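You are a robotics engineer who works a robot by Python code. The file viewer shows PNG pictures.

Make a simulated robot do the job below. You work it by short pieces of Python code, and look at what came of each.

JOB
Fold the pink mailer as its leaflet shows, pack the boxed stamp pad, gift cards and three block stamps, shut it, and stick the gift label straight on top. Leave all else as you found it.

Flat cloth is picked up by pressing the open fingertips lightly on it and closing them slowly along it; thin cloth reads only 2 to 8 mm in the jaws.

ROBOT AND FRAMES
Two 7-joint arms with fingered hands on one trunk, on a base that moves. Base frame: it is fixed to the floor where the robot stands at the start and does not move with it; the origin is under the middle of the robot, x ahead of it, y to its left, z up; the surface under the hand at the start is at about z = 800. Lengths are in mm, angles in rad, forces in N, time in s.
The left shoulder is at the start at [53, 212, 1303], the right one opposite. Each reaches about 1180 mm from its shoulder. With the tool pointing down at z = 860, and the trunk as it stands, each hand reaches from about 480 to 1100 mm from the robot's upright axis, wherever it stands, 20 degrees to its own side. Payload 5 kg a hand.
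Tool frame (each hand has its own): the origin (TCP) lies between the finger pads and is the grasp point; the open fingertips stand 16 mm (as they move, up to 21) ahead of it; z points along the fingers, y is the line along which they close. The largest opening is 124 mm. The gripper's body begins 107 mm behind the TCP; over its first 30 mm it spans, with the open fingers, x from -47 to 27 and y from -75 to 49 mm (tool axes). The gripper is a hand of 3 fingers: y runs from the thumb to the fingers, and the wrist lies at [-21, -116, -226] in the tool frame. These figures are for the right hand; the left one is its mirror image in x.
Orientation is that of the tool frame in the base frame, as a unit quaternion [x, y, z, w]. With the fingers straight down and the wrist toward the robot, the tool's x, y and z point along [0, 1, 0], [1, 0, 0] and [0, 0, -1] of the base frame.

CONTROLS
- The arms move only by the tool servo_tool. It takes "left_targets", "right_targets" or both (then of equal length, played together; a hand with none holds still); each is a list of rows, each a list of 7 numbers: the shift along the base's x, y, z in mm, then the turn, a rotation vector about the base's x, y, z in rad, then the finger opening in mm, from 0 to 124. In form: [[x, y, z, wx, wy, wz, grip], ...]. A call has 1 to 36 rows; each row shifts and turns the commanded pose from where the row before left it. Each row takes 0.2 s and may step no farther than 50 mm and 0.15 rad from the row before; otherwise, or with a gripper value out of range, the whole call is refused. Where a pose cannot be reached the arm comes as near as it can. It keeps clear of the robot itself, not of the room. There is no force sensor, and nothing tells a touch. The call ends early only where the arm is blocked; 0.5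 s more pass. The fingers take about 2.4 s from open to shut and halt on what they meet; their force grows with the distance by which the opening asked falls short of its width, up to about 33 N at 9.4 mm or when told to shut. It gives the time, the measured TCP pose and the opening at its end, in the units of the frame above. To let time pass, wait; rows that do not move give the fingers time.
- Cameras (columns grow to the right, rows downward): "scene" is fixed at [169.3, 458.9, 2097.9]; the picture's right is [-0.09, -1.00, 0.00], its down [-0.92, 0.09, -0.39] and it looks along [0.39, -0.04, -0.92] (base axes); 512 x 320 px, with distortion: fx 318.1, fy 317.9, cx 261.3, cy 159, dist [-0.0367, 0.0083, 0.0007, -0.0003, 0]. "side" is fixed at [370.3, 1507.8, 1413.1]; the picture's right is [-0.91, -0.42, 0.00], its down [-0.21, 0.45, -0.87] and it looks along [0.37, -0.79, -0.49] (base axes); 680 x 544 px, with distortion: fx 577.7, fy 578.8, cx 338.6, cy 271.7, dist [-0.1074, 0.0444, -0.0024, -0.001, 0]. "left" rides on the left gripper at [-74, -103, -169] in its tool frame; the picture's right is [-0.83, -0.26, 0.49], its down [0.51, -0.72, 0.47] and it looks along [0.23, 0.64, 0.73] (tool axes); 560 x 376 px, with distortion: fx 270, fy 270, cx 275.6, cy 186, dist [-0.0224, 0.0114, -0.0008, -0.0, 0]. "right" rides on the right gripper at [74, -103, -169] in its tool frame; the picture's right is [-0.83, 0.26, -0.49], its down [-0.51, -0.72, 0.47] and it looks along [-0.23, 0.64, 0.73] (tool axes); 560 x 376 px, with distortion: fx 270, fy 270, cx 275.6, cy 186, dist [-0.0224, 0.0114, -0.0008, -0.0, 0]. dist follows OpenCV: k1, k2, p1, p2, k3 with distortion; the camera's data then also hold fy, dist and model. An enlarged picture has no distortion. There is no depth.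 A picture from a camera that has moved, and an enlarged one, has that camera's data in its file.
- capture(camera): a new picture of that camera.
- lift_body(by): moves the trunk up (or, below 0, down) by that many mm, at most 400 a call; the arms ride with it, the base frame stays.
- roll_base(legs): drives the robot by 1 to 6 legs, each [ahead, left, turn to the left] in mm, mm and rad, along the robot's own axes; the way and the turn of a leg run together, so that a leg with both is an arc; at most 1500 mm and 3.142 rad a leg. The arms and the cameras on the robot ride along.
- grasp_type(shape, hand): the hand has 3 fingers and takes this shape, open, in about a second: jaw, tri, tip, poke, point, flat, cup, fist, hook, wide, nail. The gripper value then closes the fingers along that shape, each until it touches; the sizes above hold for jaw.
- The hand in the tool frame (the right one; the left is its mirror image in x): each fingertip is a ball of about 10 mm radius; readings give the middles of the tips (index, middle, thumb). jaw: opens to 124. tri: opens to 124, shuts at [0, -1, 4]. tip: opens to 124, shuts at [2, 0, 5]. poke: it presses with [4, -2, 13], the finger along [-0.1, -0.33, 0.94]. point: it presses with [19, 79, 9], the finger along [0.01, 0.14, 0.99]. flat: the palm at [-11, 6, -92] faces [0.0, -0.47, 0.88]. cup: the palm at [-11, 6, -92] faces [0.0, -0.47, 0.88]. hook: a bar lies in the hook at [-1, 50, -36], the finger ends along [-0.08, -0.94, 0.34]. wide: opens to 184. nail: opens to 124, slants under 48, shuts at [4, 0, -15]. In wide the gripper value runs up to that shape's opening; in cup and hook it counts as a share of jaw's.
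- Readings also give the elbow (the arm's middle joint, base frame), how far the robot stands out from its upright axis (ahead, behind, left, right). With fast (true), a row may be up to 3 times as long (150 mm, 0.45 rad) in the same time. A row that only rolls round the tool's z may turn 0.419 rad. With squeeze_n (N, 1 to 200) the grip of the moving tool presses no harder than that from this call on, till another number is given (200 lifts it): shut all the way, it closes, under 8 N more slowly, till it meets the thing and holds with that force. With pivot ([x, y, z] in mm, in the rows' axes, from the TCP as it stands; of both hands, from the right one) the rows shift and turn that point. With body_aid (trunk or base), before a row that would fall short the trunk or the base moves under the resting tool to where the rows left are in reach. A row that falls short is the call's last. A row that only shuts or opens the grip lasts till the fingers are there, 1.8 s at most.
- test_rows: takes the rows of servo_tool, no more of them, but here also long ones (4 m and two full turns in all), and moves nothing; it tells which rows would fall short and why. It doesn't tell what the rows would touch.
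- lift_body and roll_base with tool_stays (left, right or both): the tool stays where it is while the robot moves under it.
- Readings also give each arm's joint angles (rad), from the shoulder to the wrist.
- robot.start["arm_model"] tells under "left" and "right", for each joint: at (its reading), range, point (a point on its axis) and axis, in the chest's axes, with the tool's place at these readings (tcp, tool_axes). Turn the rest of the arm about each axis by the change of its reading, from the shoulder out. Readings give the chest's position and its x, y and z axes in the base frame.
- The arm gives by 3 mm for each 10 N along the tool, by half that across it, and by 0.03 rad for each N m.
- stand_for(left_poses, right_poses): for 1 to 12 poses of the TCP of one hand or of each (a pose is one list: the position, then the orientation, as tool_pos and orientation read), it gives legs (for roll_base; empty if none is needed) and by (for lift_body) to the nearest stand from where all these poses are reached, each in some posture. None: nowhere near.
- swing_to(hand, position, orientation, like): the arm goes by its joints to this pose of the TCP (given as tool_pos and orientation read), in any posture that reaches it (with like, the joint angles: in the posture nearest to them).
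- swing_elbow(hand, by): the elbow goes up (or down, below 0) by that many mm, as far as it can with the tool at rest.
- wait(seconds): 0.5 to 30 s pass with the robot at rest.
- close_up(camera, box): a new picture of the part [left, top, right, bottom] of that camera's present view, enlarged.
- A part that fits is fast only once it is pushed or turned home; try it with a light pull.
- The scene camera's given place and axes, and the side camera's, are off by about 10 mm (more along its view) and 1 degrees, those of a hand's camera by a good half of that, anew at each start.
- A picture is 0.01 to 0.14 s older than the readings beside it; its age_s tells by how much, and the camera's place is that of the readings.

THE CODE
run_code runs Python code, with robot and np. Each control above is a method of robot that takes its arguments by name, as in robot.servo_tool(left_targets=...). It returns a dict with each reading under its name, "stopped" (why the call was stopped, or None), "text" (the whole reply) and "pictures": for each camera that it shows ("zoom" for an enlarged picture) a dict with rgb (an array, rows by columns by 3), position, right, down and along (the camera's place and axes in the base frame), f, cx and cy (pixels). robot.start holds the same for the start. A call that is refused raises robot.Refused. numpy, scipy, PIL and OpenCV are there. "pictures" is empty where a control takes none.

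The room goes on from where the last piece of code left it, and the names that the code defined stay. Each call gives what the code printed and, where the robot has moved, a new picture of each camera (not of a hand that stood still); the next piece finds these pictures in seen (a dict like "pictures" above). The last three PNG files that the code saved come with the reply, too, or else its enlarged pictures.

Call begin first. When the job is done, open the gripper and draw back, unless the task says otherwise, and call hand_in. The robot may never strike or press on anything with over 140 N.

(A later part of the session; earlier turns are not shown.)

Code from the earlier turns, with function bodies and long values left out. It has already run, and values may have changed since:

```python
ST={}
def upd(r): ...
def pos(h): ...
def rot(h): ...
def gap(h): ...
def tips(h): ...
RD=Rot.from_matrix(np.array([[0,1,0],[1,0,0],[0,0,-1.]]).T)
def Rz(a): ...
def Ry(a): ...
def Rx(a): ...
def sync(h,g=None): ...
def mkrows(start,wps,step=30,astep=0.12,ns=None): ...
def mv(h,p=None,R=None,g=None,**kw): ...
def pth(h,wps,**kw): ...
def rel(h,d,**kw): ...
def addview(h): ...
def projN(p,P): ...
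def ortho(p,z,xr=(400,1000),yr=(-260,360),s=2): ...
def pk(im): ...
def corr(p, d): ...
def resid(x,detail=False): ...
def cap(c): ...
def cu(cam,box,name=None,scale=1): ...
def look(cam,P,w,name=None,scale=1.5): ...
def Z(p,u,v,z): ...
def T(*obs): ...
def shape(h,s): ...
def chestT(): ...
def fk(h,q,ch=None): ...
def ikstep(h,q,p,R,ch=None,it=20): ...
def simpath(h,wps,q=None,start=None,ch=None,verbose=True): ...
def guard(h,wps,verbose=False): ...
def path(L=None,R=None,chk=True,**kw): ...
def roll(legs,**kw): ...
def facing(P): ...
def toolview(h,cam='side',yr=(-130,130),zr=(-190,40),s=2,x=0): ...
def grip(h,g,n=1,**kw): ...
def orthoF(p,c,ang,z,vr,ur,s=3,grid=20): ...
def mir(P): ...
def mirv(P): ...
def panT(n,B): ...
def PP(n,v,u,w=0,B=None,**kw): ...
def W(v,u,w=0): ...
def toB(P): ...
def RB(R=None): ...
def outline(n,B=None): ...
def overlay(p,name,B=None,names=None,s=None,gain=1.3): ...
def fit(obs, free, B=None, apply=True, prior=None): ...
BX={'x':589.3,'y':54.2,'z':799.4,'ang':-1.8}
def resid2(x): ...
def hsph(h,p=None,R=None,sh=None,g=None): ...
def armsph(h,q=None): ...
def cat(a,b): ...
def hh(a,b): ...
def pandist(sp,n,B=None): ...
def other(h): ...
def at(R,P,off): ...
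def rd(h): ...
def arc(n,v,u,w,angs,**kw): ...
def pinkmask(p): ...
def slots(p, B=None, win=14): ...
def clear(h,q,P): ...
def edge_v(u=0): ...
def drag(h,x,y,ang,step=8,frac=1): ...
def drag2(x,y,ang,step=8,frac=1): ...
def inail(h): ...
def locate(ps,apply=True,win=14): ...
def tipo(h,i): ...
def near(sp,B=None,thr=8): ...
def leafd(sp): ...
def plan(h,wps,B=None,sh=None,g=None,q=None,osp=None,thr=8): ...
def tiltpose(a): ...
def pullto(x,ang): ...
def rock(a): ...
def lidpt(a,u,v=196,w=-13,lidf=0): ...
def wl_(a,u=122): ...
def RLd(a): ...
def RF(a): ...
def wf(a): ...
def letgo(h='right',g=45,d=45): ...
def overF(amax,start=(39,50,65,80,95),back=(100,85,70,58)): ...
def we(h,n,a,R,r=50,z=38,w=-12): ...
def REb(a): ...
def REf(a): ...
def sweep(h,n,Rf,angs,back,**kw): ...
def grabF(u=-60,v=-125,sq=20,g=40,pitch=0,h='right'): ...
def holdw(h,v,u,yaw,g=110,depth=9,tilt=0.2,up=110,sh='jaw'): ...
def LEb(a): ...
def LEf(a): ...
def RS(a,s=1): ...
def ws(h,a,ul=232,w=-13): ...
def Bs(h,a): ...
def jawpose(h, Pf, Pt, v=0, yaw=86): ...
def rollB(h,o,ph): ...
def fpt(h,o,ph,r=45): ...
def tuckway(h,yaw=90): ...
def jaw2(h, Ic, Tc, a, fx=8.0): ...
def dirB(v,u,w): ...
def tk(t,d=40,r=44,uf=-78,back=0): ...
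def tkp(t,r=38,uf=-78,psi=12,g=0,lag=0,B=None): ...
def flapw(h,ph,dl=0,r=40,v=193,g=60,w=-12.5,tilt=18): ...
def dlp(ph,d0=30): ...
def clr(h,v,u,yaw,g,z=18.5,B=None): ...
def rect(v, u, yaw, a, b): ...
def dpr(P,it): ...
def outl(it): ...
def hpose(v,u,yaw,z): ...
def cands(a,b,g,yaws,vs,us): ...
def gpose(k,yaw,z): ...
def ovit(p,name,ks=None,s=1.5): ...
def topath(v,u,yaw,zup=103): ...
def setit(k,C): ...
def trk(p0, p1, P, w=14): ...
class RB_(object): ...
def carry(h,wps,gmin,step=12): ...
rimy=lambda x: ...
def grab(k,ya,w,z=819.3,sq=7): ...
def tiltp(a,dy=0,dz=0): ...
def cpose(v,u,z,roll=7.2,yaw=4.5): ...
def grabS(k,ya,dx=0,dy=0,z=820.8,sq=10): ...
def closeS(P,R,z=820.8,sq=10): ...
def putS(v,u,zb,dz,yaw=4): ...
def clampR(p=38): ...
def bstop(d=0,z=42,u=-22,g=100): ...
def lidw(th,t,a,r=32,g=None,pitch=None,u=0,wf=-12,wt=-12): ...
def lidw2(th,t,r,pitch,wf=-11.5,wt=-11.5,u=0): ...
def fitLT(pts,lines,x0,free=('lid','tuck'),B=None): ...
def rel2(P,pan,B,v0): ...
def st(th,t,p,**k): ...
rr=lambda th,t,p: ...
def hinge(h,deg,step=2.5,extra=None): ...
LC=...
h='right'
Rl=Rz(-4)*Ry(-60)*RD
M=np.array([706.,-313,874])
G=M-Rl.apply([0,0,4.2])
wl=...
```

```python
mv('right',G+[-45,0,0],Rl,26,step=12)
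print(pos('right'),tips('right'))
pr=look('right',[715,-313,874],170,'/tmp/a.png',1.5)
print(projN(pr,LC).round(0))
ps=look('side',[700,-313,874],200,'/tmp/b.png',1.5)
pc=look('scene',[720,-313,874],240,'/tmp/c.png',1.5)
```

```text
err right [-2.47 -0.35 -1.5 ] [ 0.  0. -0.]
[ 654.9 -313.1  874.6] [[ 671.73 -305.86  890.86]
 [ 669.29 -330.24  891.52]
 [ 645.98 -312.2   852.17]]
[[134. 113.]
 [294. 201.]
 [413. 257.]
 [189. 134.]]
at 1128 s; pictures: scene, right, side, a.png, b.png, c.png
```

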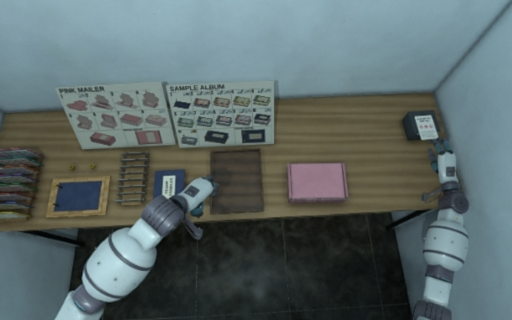

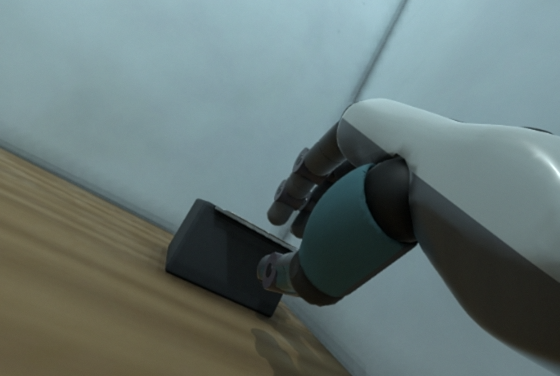

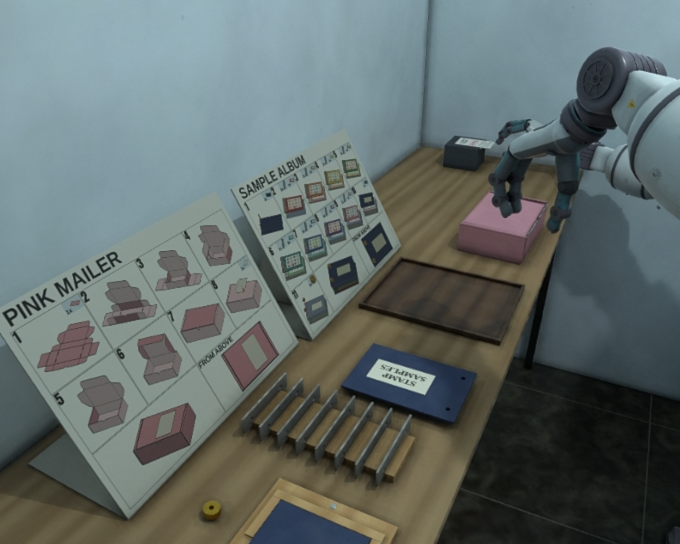

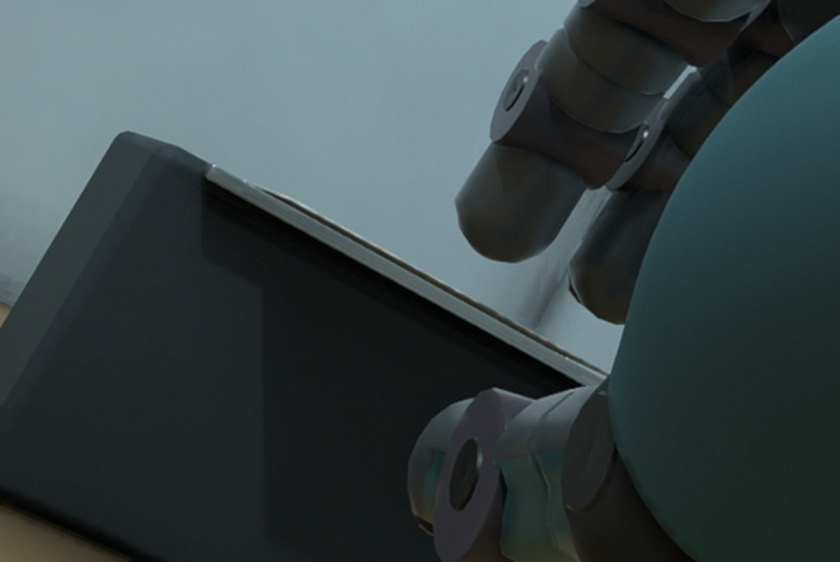

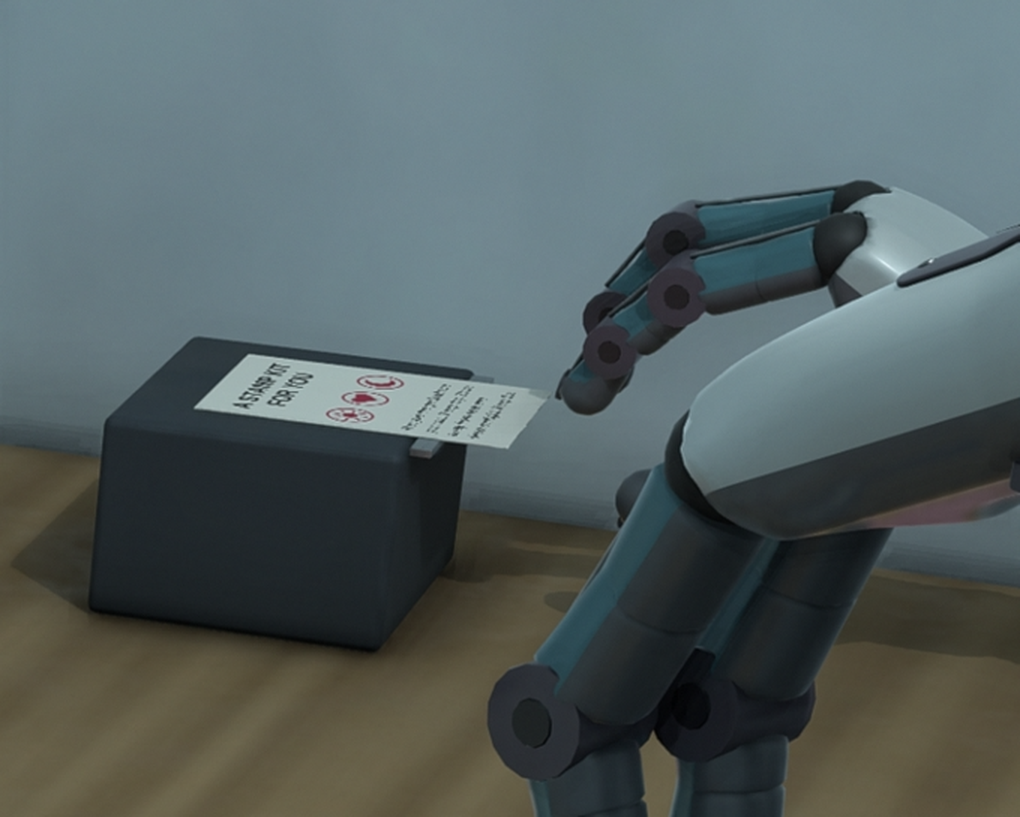

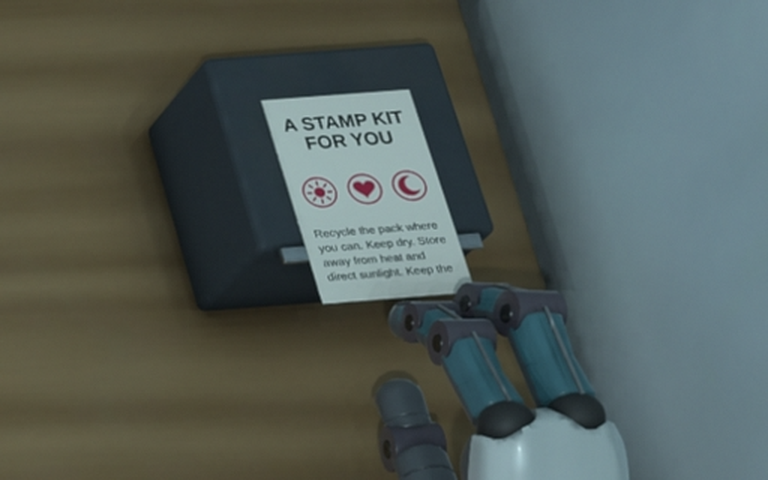

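```python
sync('left',60)
mv('left',[385,618,985],None,60)
sync('right',26)
M=np.array([705,-313,877.]); G=M-Rl.apply([0,0,4.2])
mv('right',G+[-20,0,0],Rl,26,step=10)
mv('right',G+[-5,0,0],Rl,26,step=6)
print(pos('right'),tips('right'))
pr=look('right',[705,-313,874],150,'/tmp/a.png',1.5)
ps=look('side',[700,-313,874],170,'/tmp/b.png',1.5)
pc=look('scene',[720,-313,874],240,'/tmp/c.png',1.5)
```

```text
err right [ 4.33 -0.45 -0.7 ] [0.   0.   0.01]
  err right [ 3.63  0.15 -0.3 ] [0.   0.   0.01]
[ 700.  -312.6  878.8] [[ 716.75 -305.16  895.05]
 [ 714.59 -329.58  895.71]
 [ 691.05 -311.8   856.38]]
at 1132 s; pictures: scene, right, left, side, a.png, b.png, c.png
```

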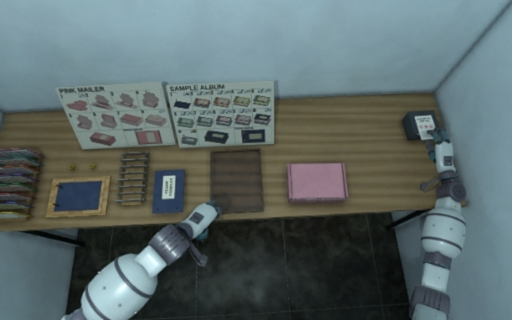

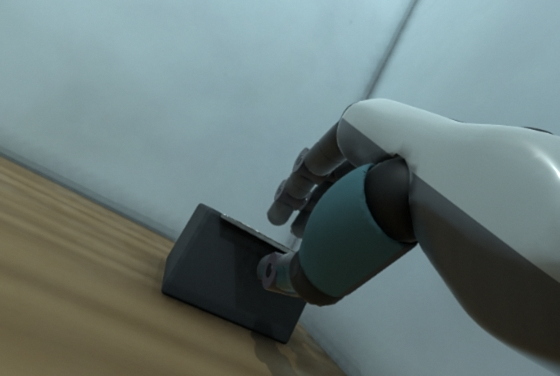

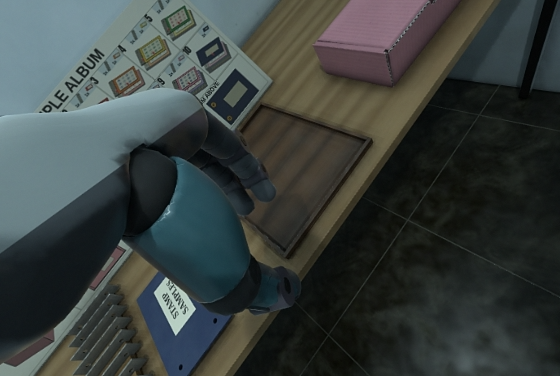

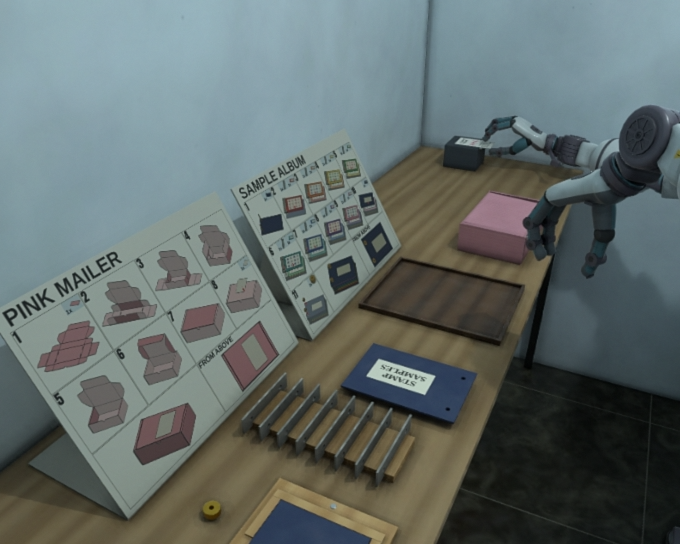

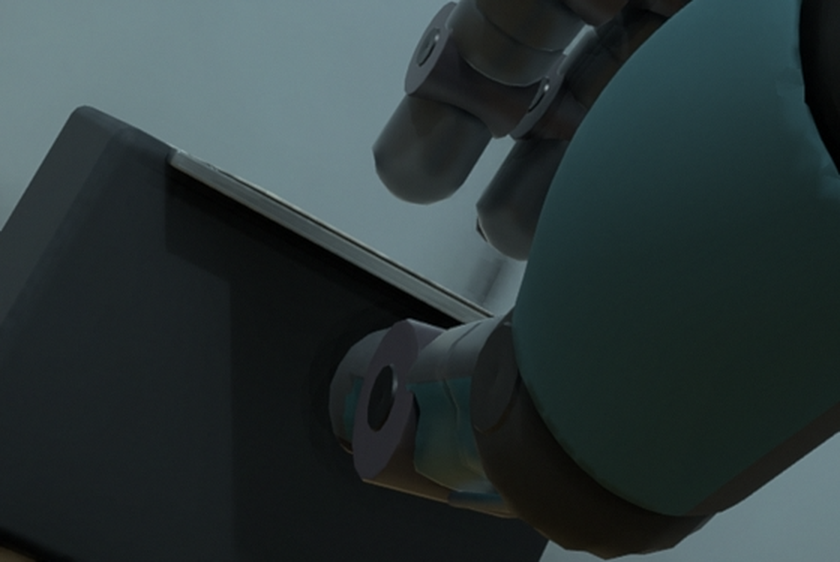

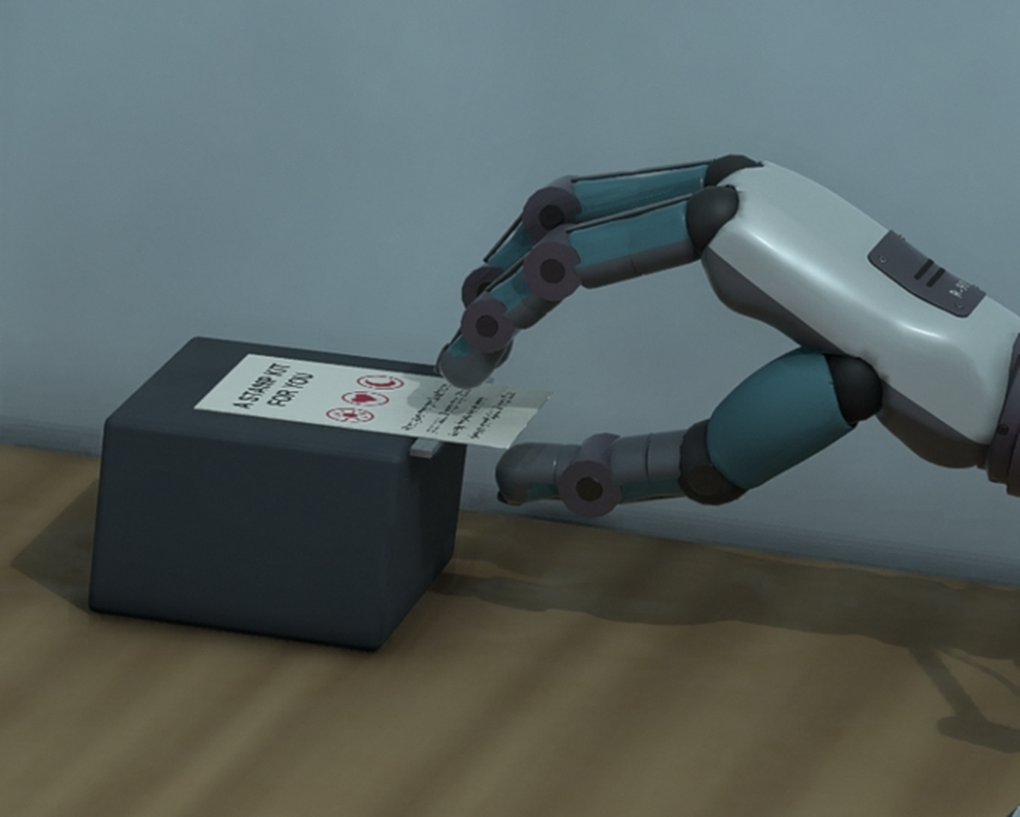

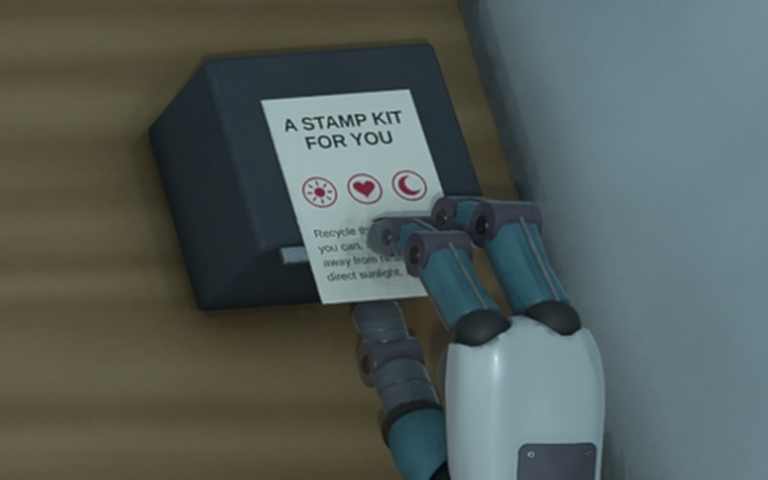

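```python
rel('right',[2,0,-0.5],step=3)
grip('right',8,2,squeeze_n=20)
print(pos('right'),gap('right'),tips('right'))
pr=look('right',[705,-313,874],150,'/tmp/a.png',1.5)
ps=look('side',[715,-313,874],140,'/tmp/b.png',1.5)
```

```text
err right [ 2.63 -0.65 -0.6 ] [0.   0.   0.01]
[ 701.  -313.4  878.4] 6.6 [[ 712.9  -304.84  886.98]
 [ 710.9  -330.07  888.22]
 [ 696.96 -313.62  863.73]]
at 1134 s; pictures: scene, right, side, a.png, b.png
```

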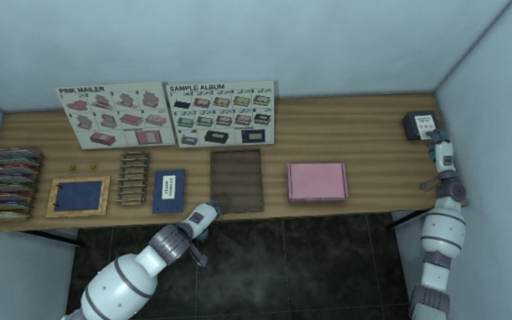

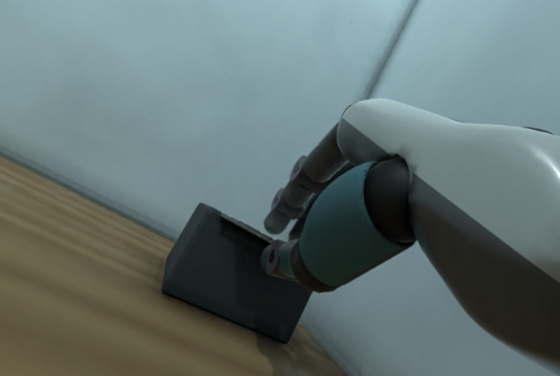

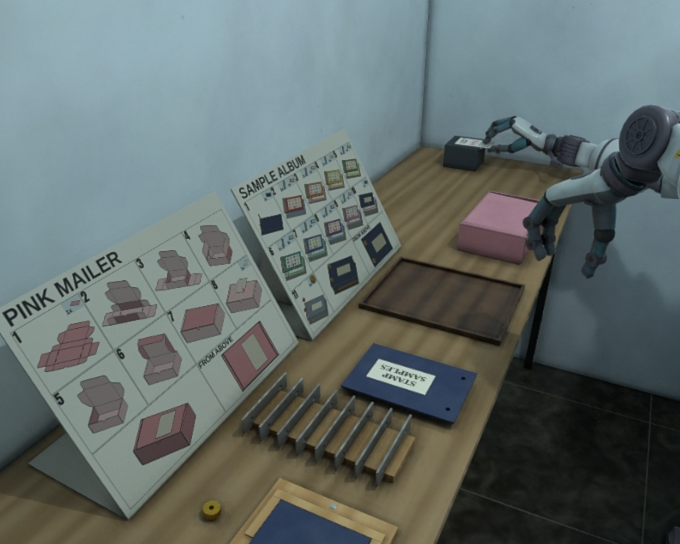

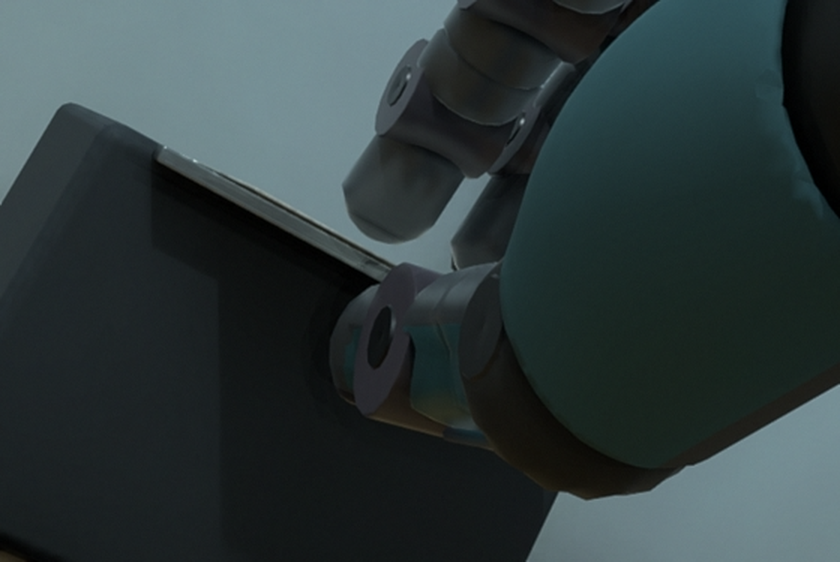

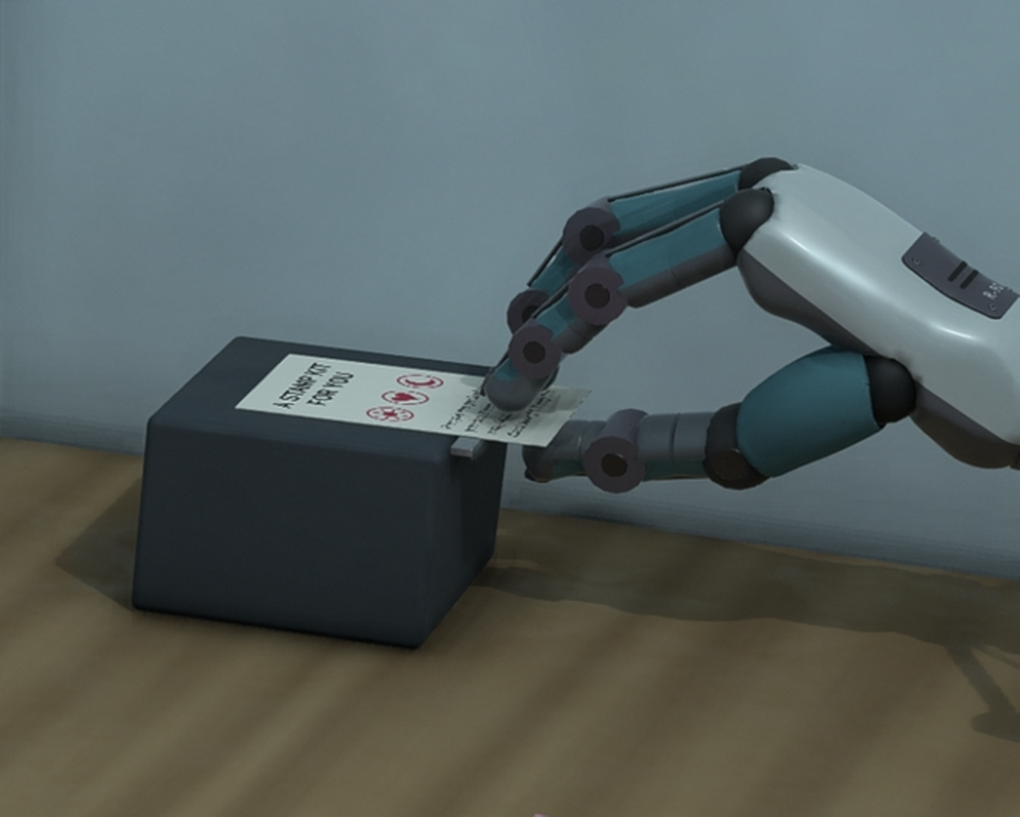

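```python
grip('right',0,3,squeeze_n=20)
print(pos('right'),gap('right'),tips('right'))
pr=look('right',[705,-313,874],150,'/tmp/a.png',1.5)
ps=look('side',[715,-313,874],140,'/tmp/b.png',1.5)
pc=look('scene',[720,-313,874],240,'/tmp/c.png',1.5)
```

```text
[ 701.1 -312.3  880.7] 0.3 [[ 710.21 -305.77  885.68]
 [ 708.3  -327.59  887.79]
 [ 699.26 -312.78  871.61]]
at 1135 s; pictures: scene, right, side, a.png, b.png, c.png
```

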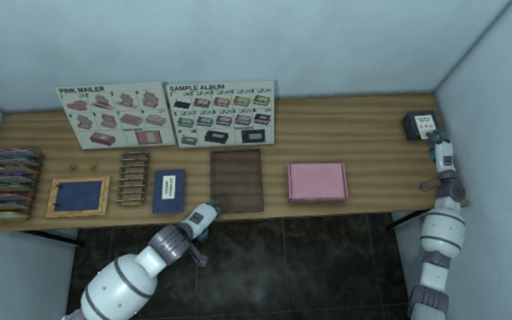

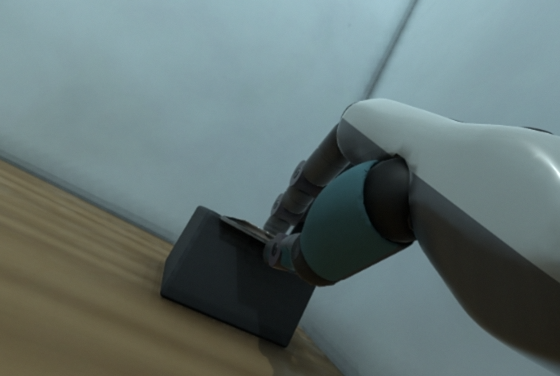

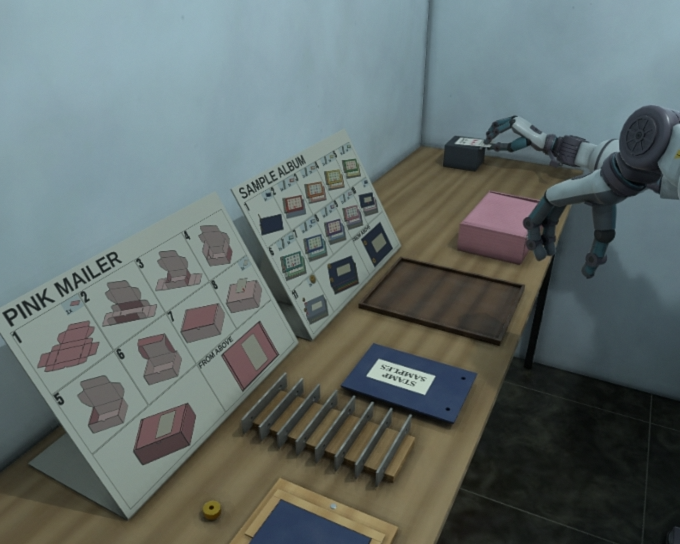

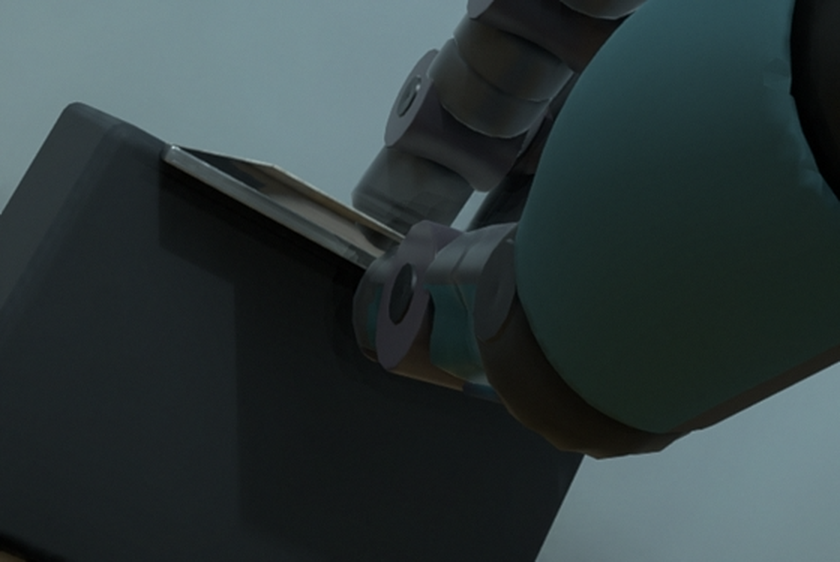

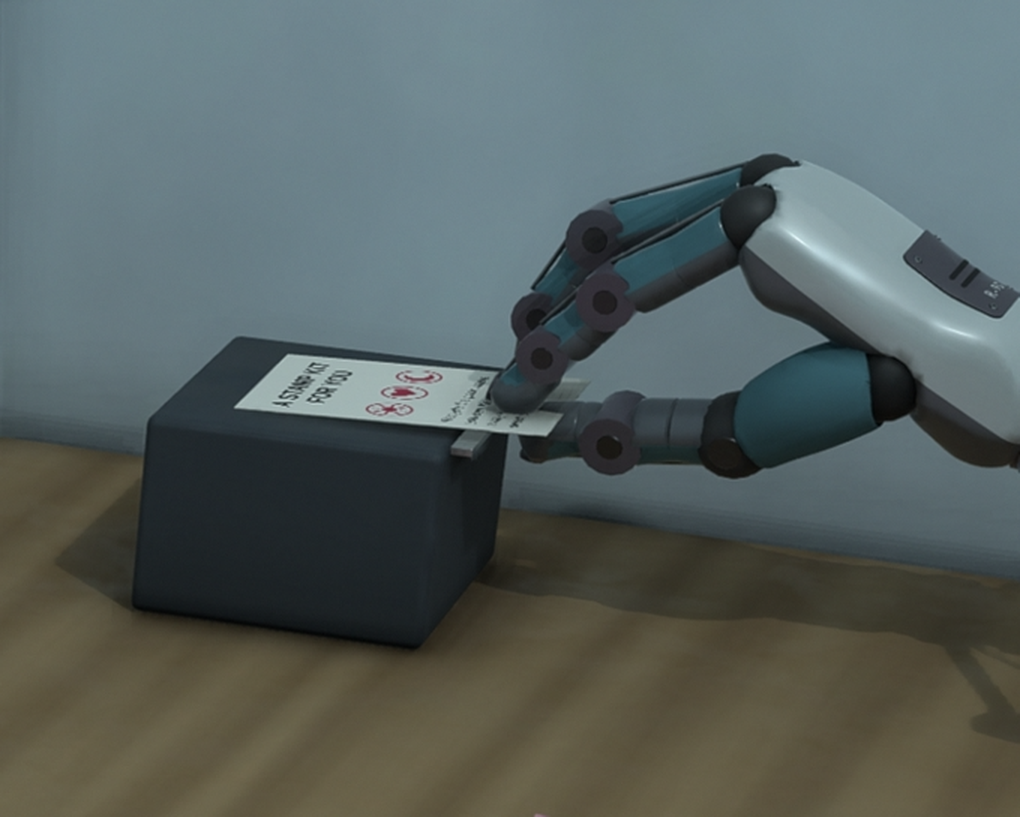

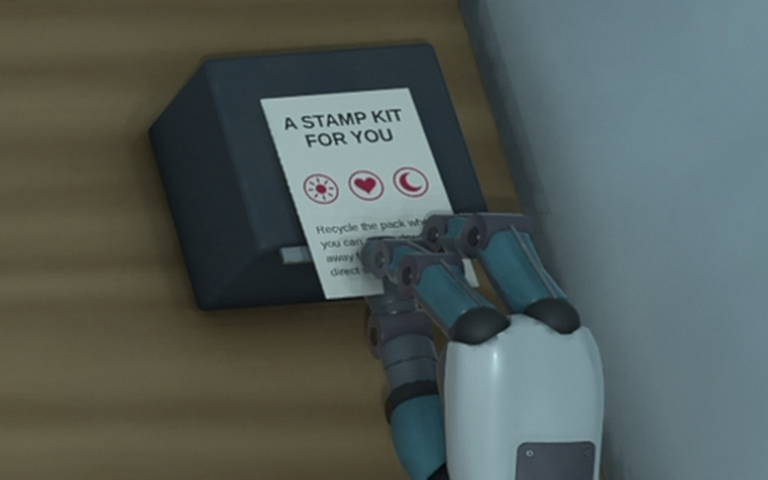

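```python
rel('right',[0,0,12],step=2.5)
print(pos('right'),gap('right'),tips('right'))
pr=look('right',[730,-313,880],190,'/tmp/a.png',1.5)
ps=look('side',[715,-313,874],140,'/tmp/b.png',1.5)
pc=look('scene',[720,-313,874],240,'/tmp/c.png',1.5)
```

```text
err right [3.93 0.85 0.5 ] [ 0.   -0.    0.01]
[ 702.3 -311.9  891.1] 0.3 [[ 711.14 -305.03  895.27]
 [ 710.62 -328.85  897.47]
 [ 700.51 -311.38  882.34]]
at 1137 s; pictures: scene, right, side, a.png, b.png, c.png
```

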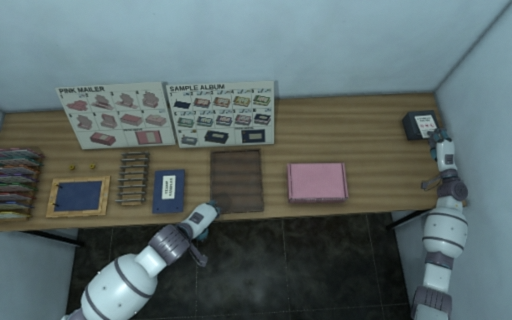

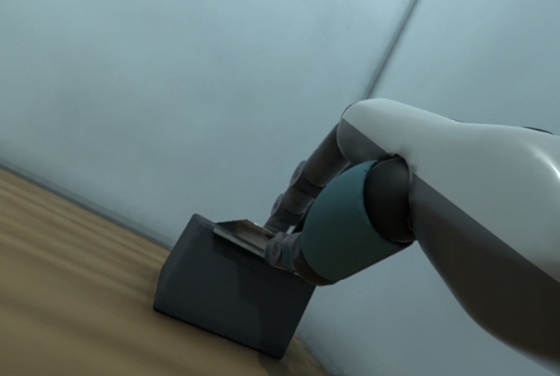

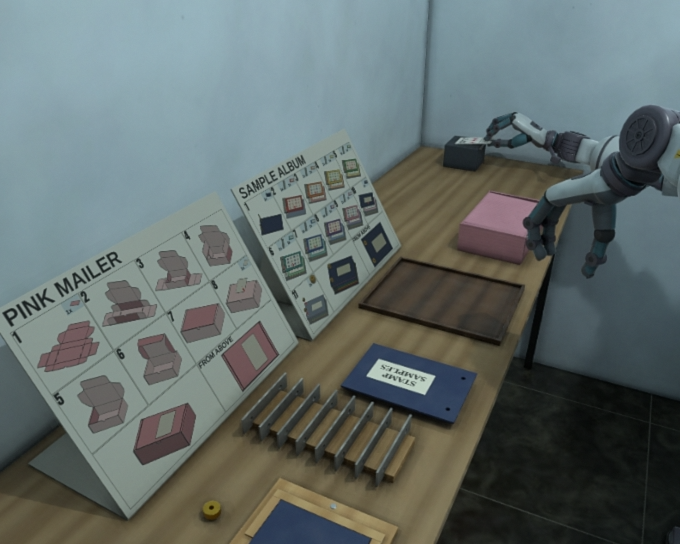

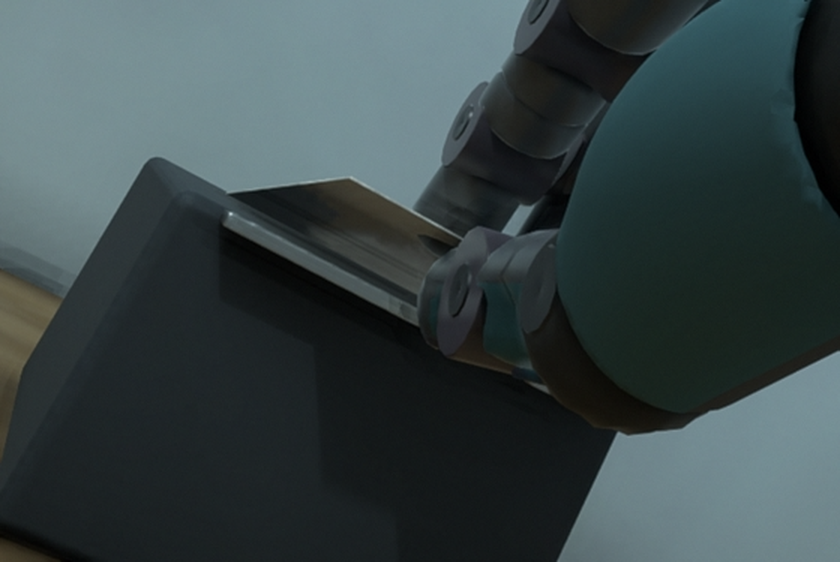

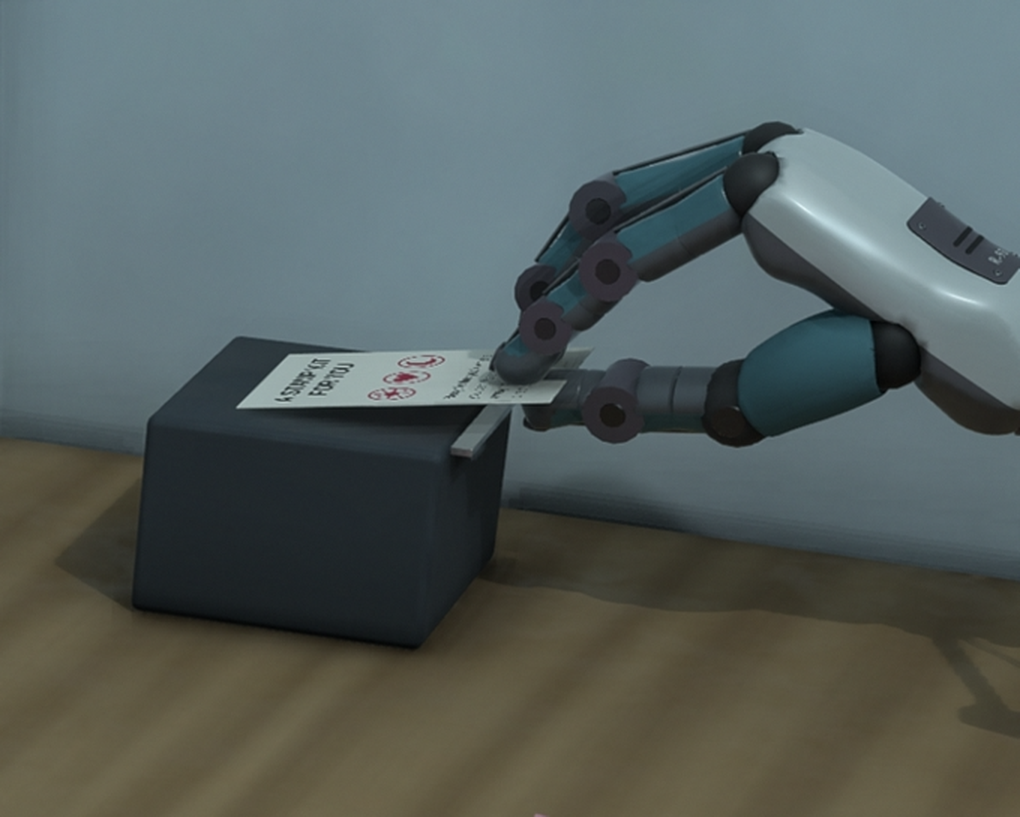

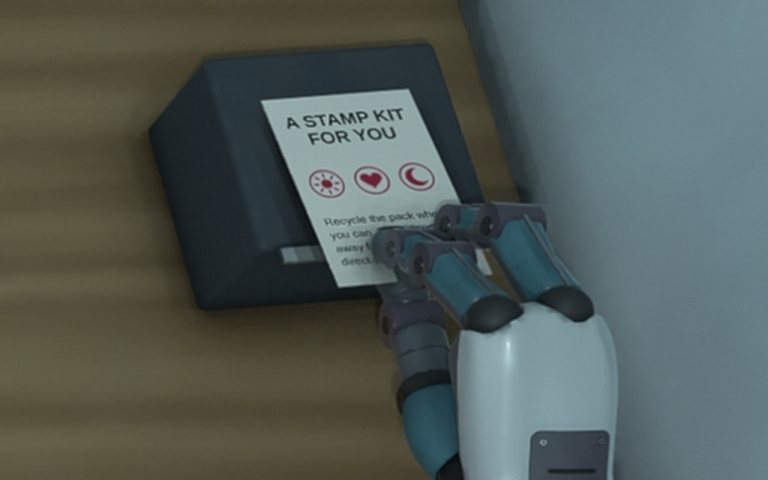

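```python
rel('right',[3,0,25],step=3)
print(pos('right'),gap('right'),tips('right'))
pr=look('right',[730,-313,890],190,'/tmp/a.png',1.5)
ps=look('side',[715,-313,884],140,'/tmp/b.png',1.5)
pc=look('scene',[720,-313,884],240,'/tmp/c.png',1.5)
```

```text
err right [ 2.33 -1.15  0.  ] [0.   0.   0.01]
[ 703.7 -313.9  915.6] 0.3 [[ 712.56 -307.05  919.75]
 [ 711.38 -329.42  920.75]
 [ 702.04 -313.39  909.3 ]]
at 1139 s; pictures: scene, right, side, a.png, b.png, c.png
```

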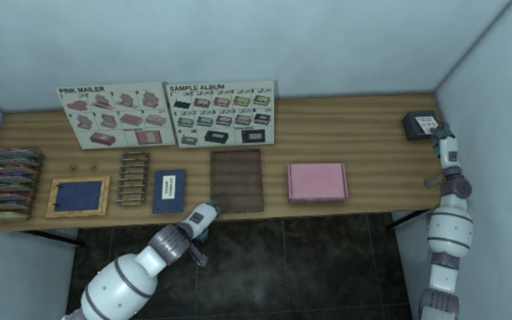

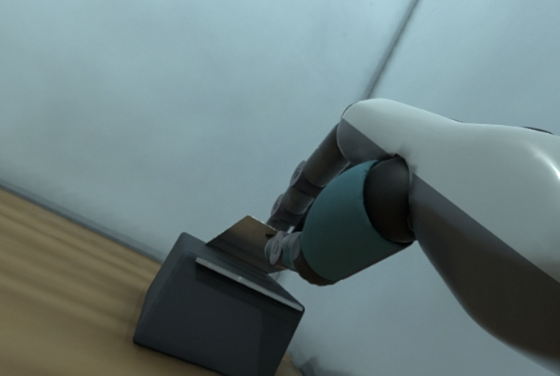

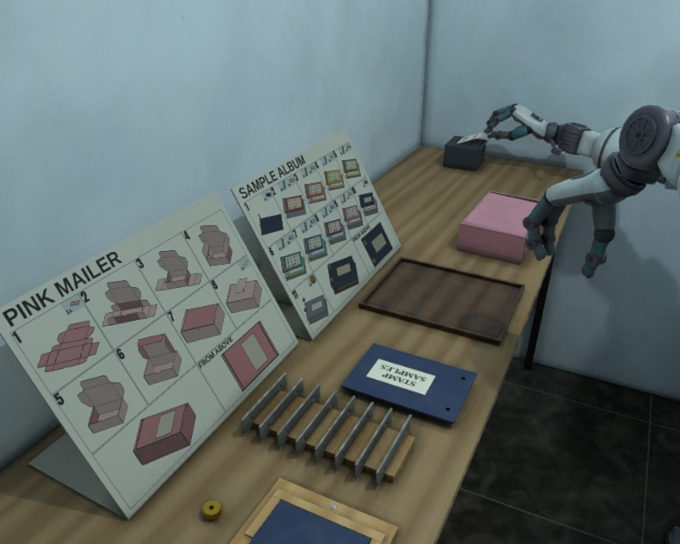

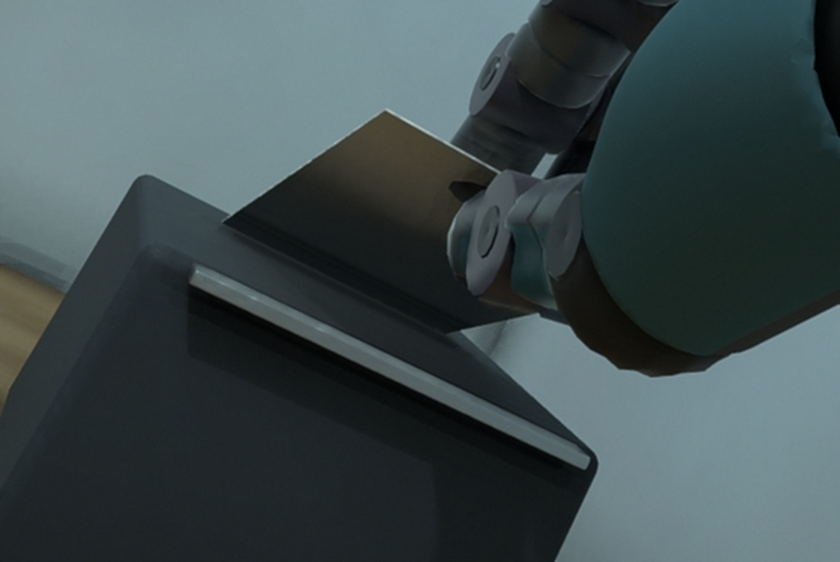

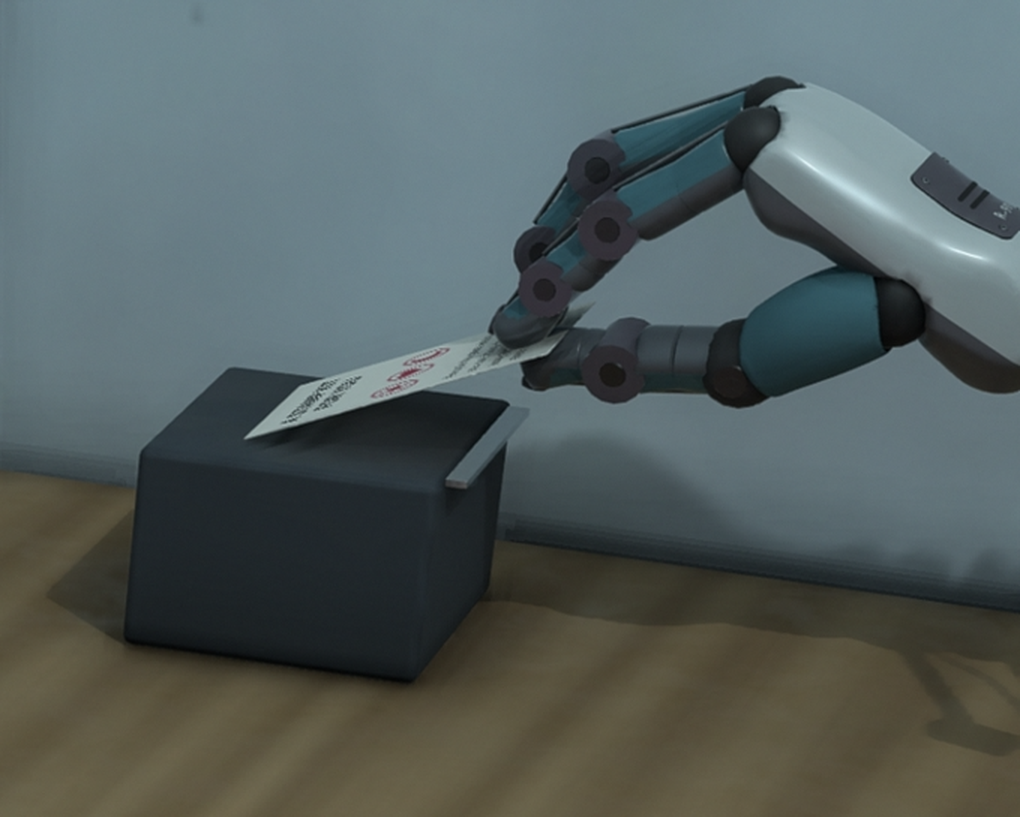

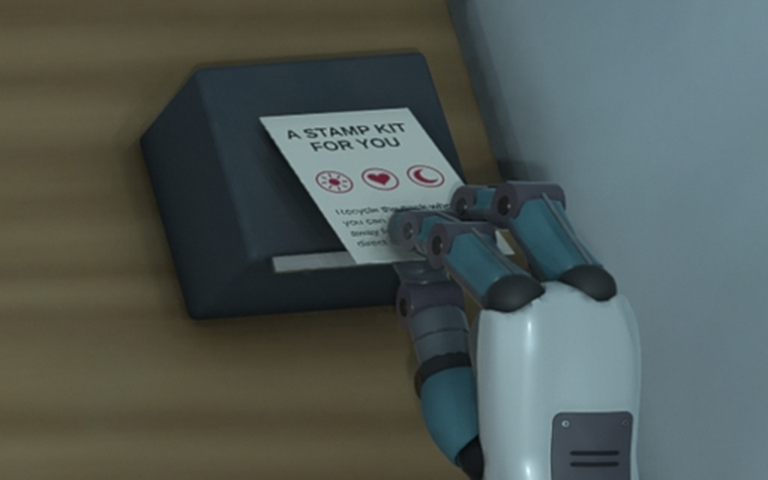

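```python
rel('right',[4,0,22],step=3)
print(pos('right'),gap('right'),tips('right'))
pr=look('right',[730,-313,905],190,'/tmp/a.png',1.5)
ps=look('side',[715,-313,900],140,'/tmp/b.png',1.5)
pc=look('scene',[720,-313,900],240,'/tmp/c.png',1.5)
```

```text
[ 707.2 -312.7  939.3] 0.3 [[ 716.08 -305.86  943.42]
 [ 714.36 -329.1   944.8 ]
 [ 705.52 -312.18  933.  ]]
at 1141 s; pictures: scene, right, side, a.png, b.png, c.png
```

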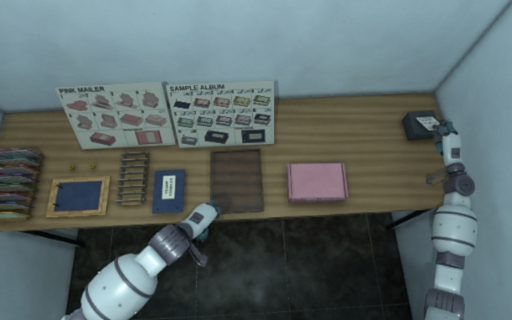

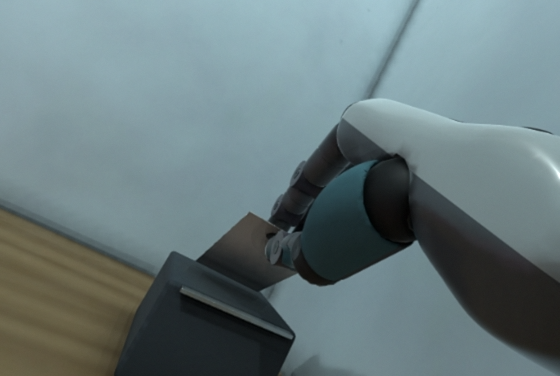

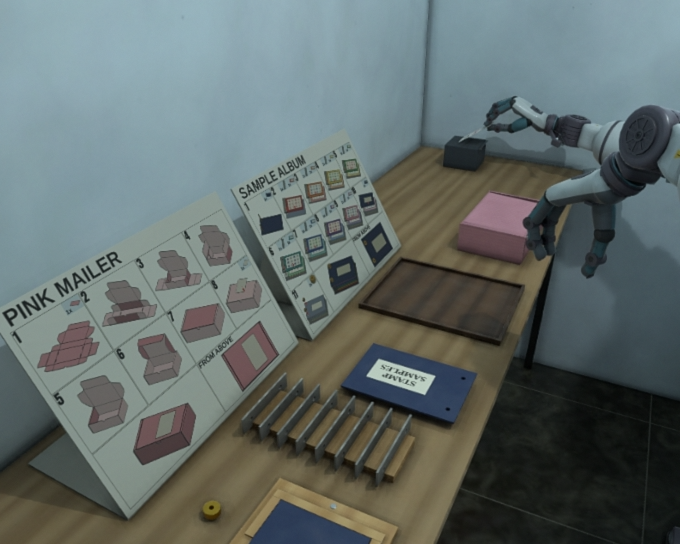

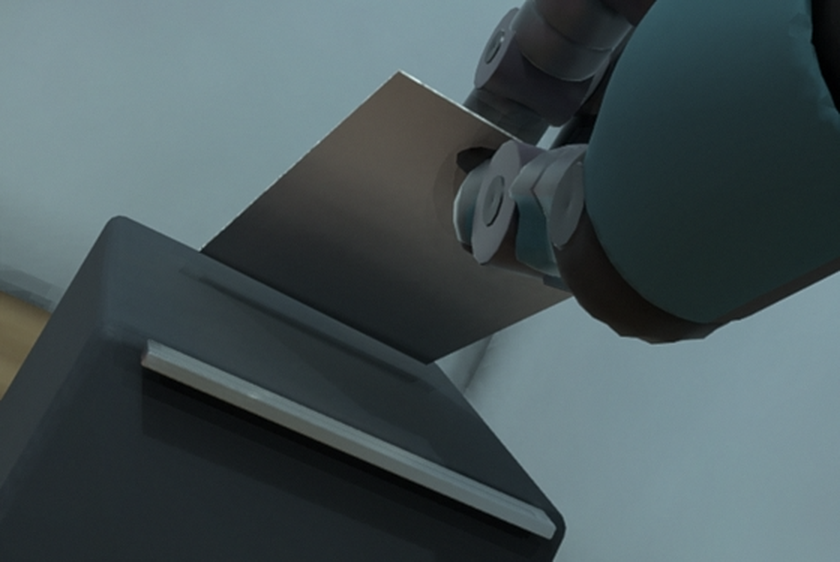

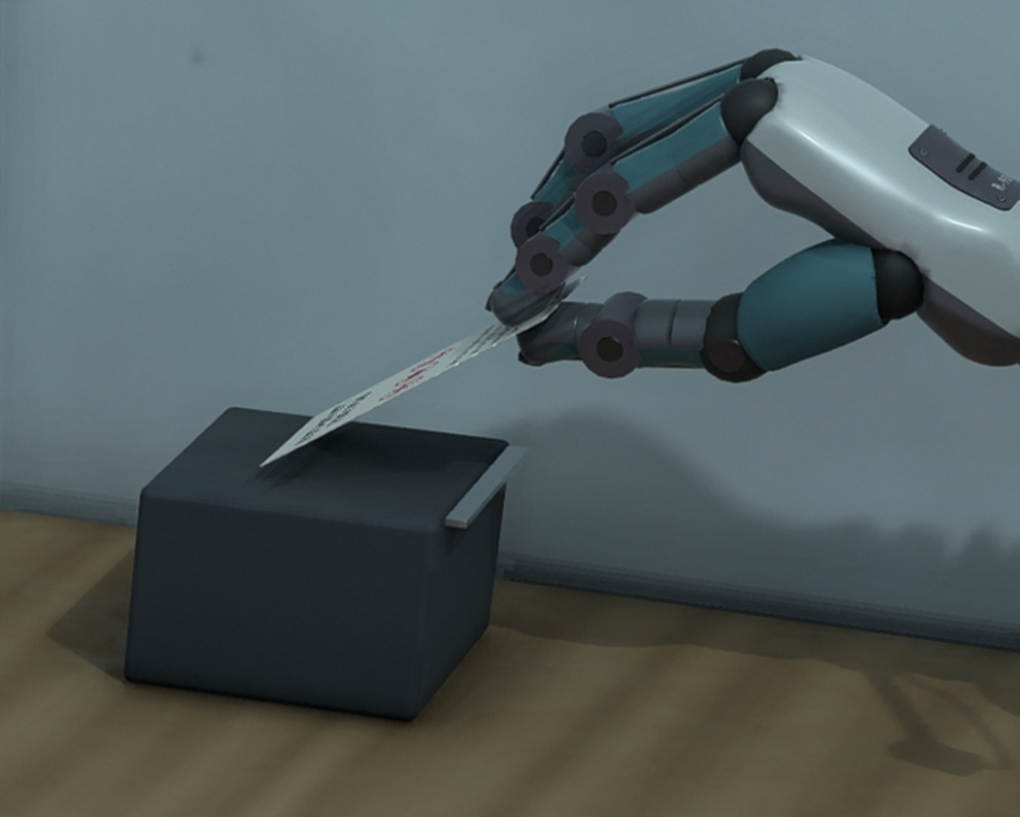

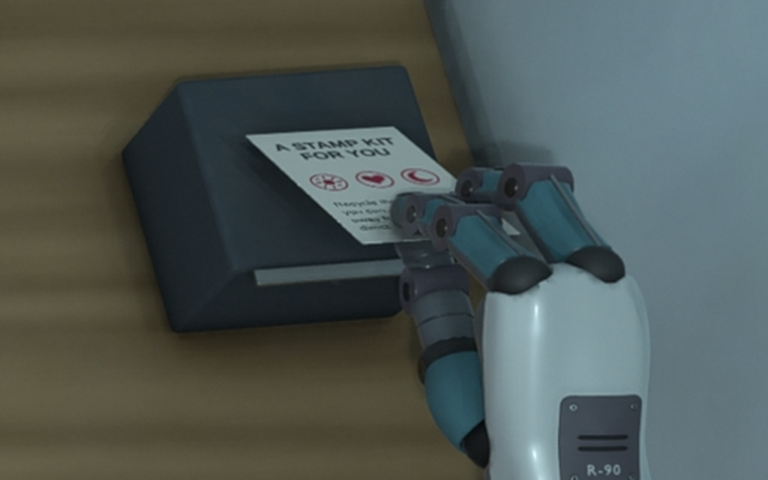

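```python
rel('right',[0,0,18],step=4)
pr0=look('right',pos('right')+[25,0,-25],190,'/tmp/a.png',1.5)
upd(robot.wait(seconds=2))
pr=look('right',pos('right')+[25,0,-25],190,'/tmp/b.png',1.5)
pc=look('scene',[730,-313,920],200,'/tmp/c.png',1.5)
print(pos('right'),gap('right'),tips('right'))
```

```text
err right [ 2.93 -0.75  0.3 ] [0.   0.01 0.01]
[ 708.4 -313.9  955.9] 0.3 [[ 716.76 -304.82  959.49]
 [ 715.56 -330.3   961.4 ]
 [ 707.44 -312.02  947.5 ]]
at 1144 s; pictures: scene, right, side, a.png, b.png, c.png
```

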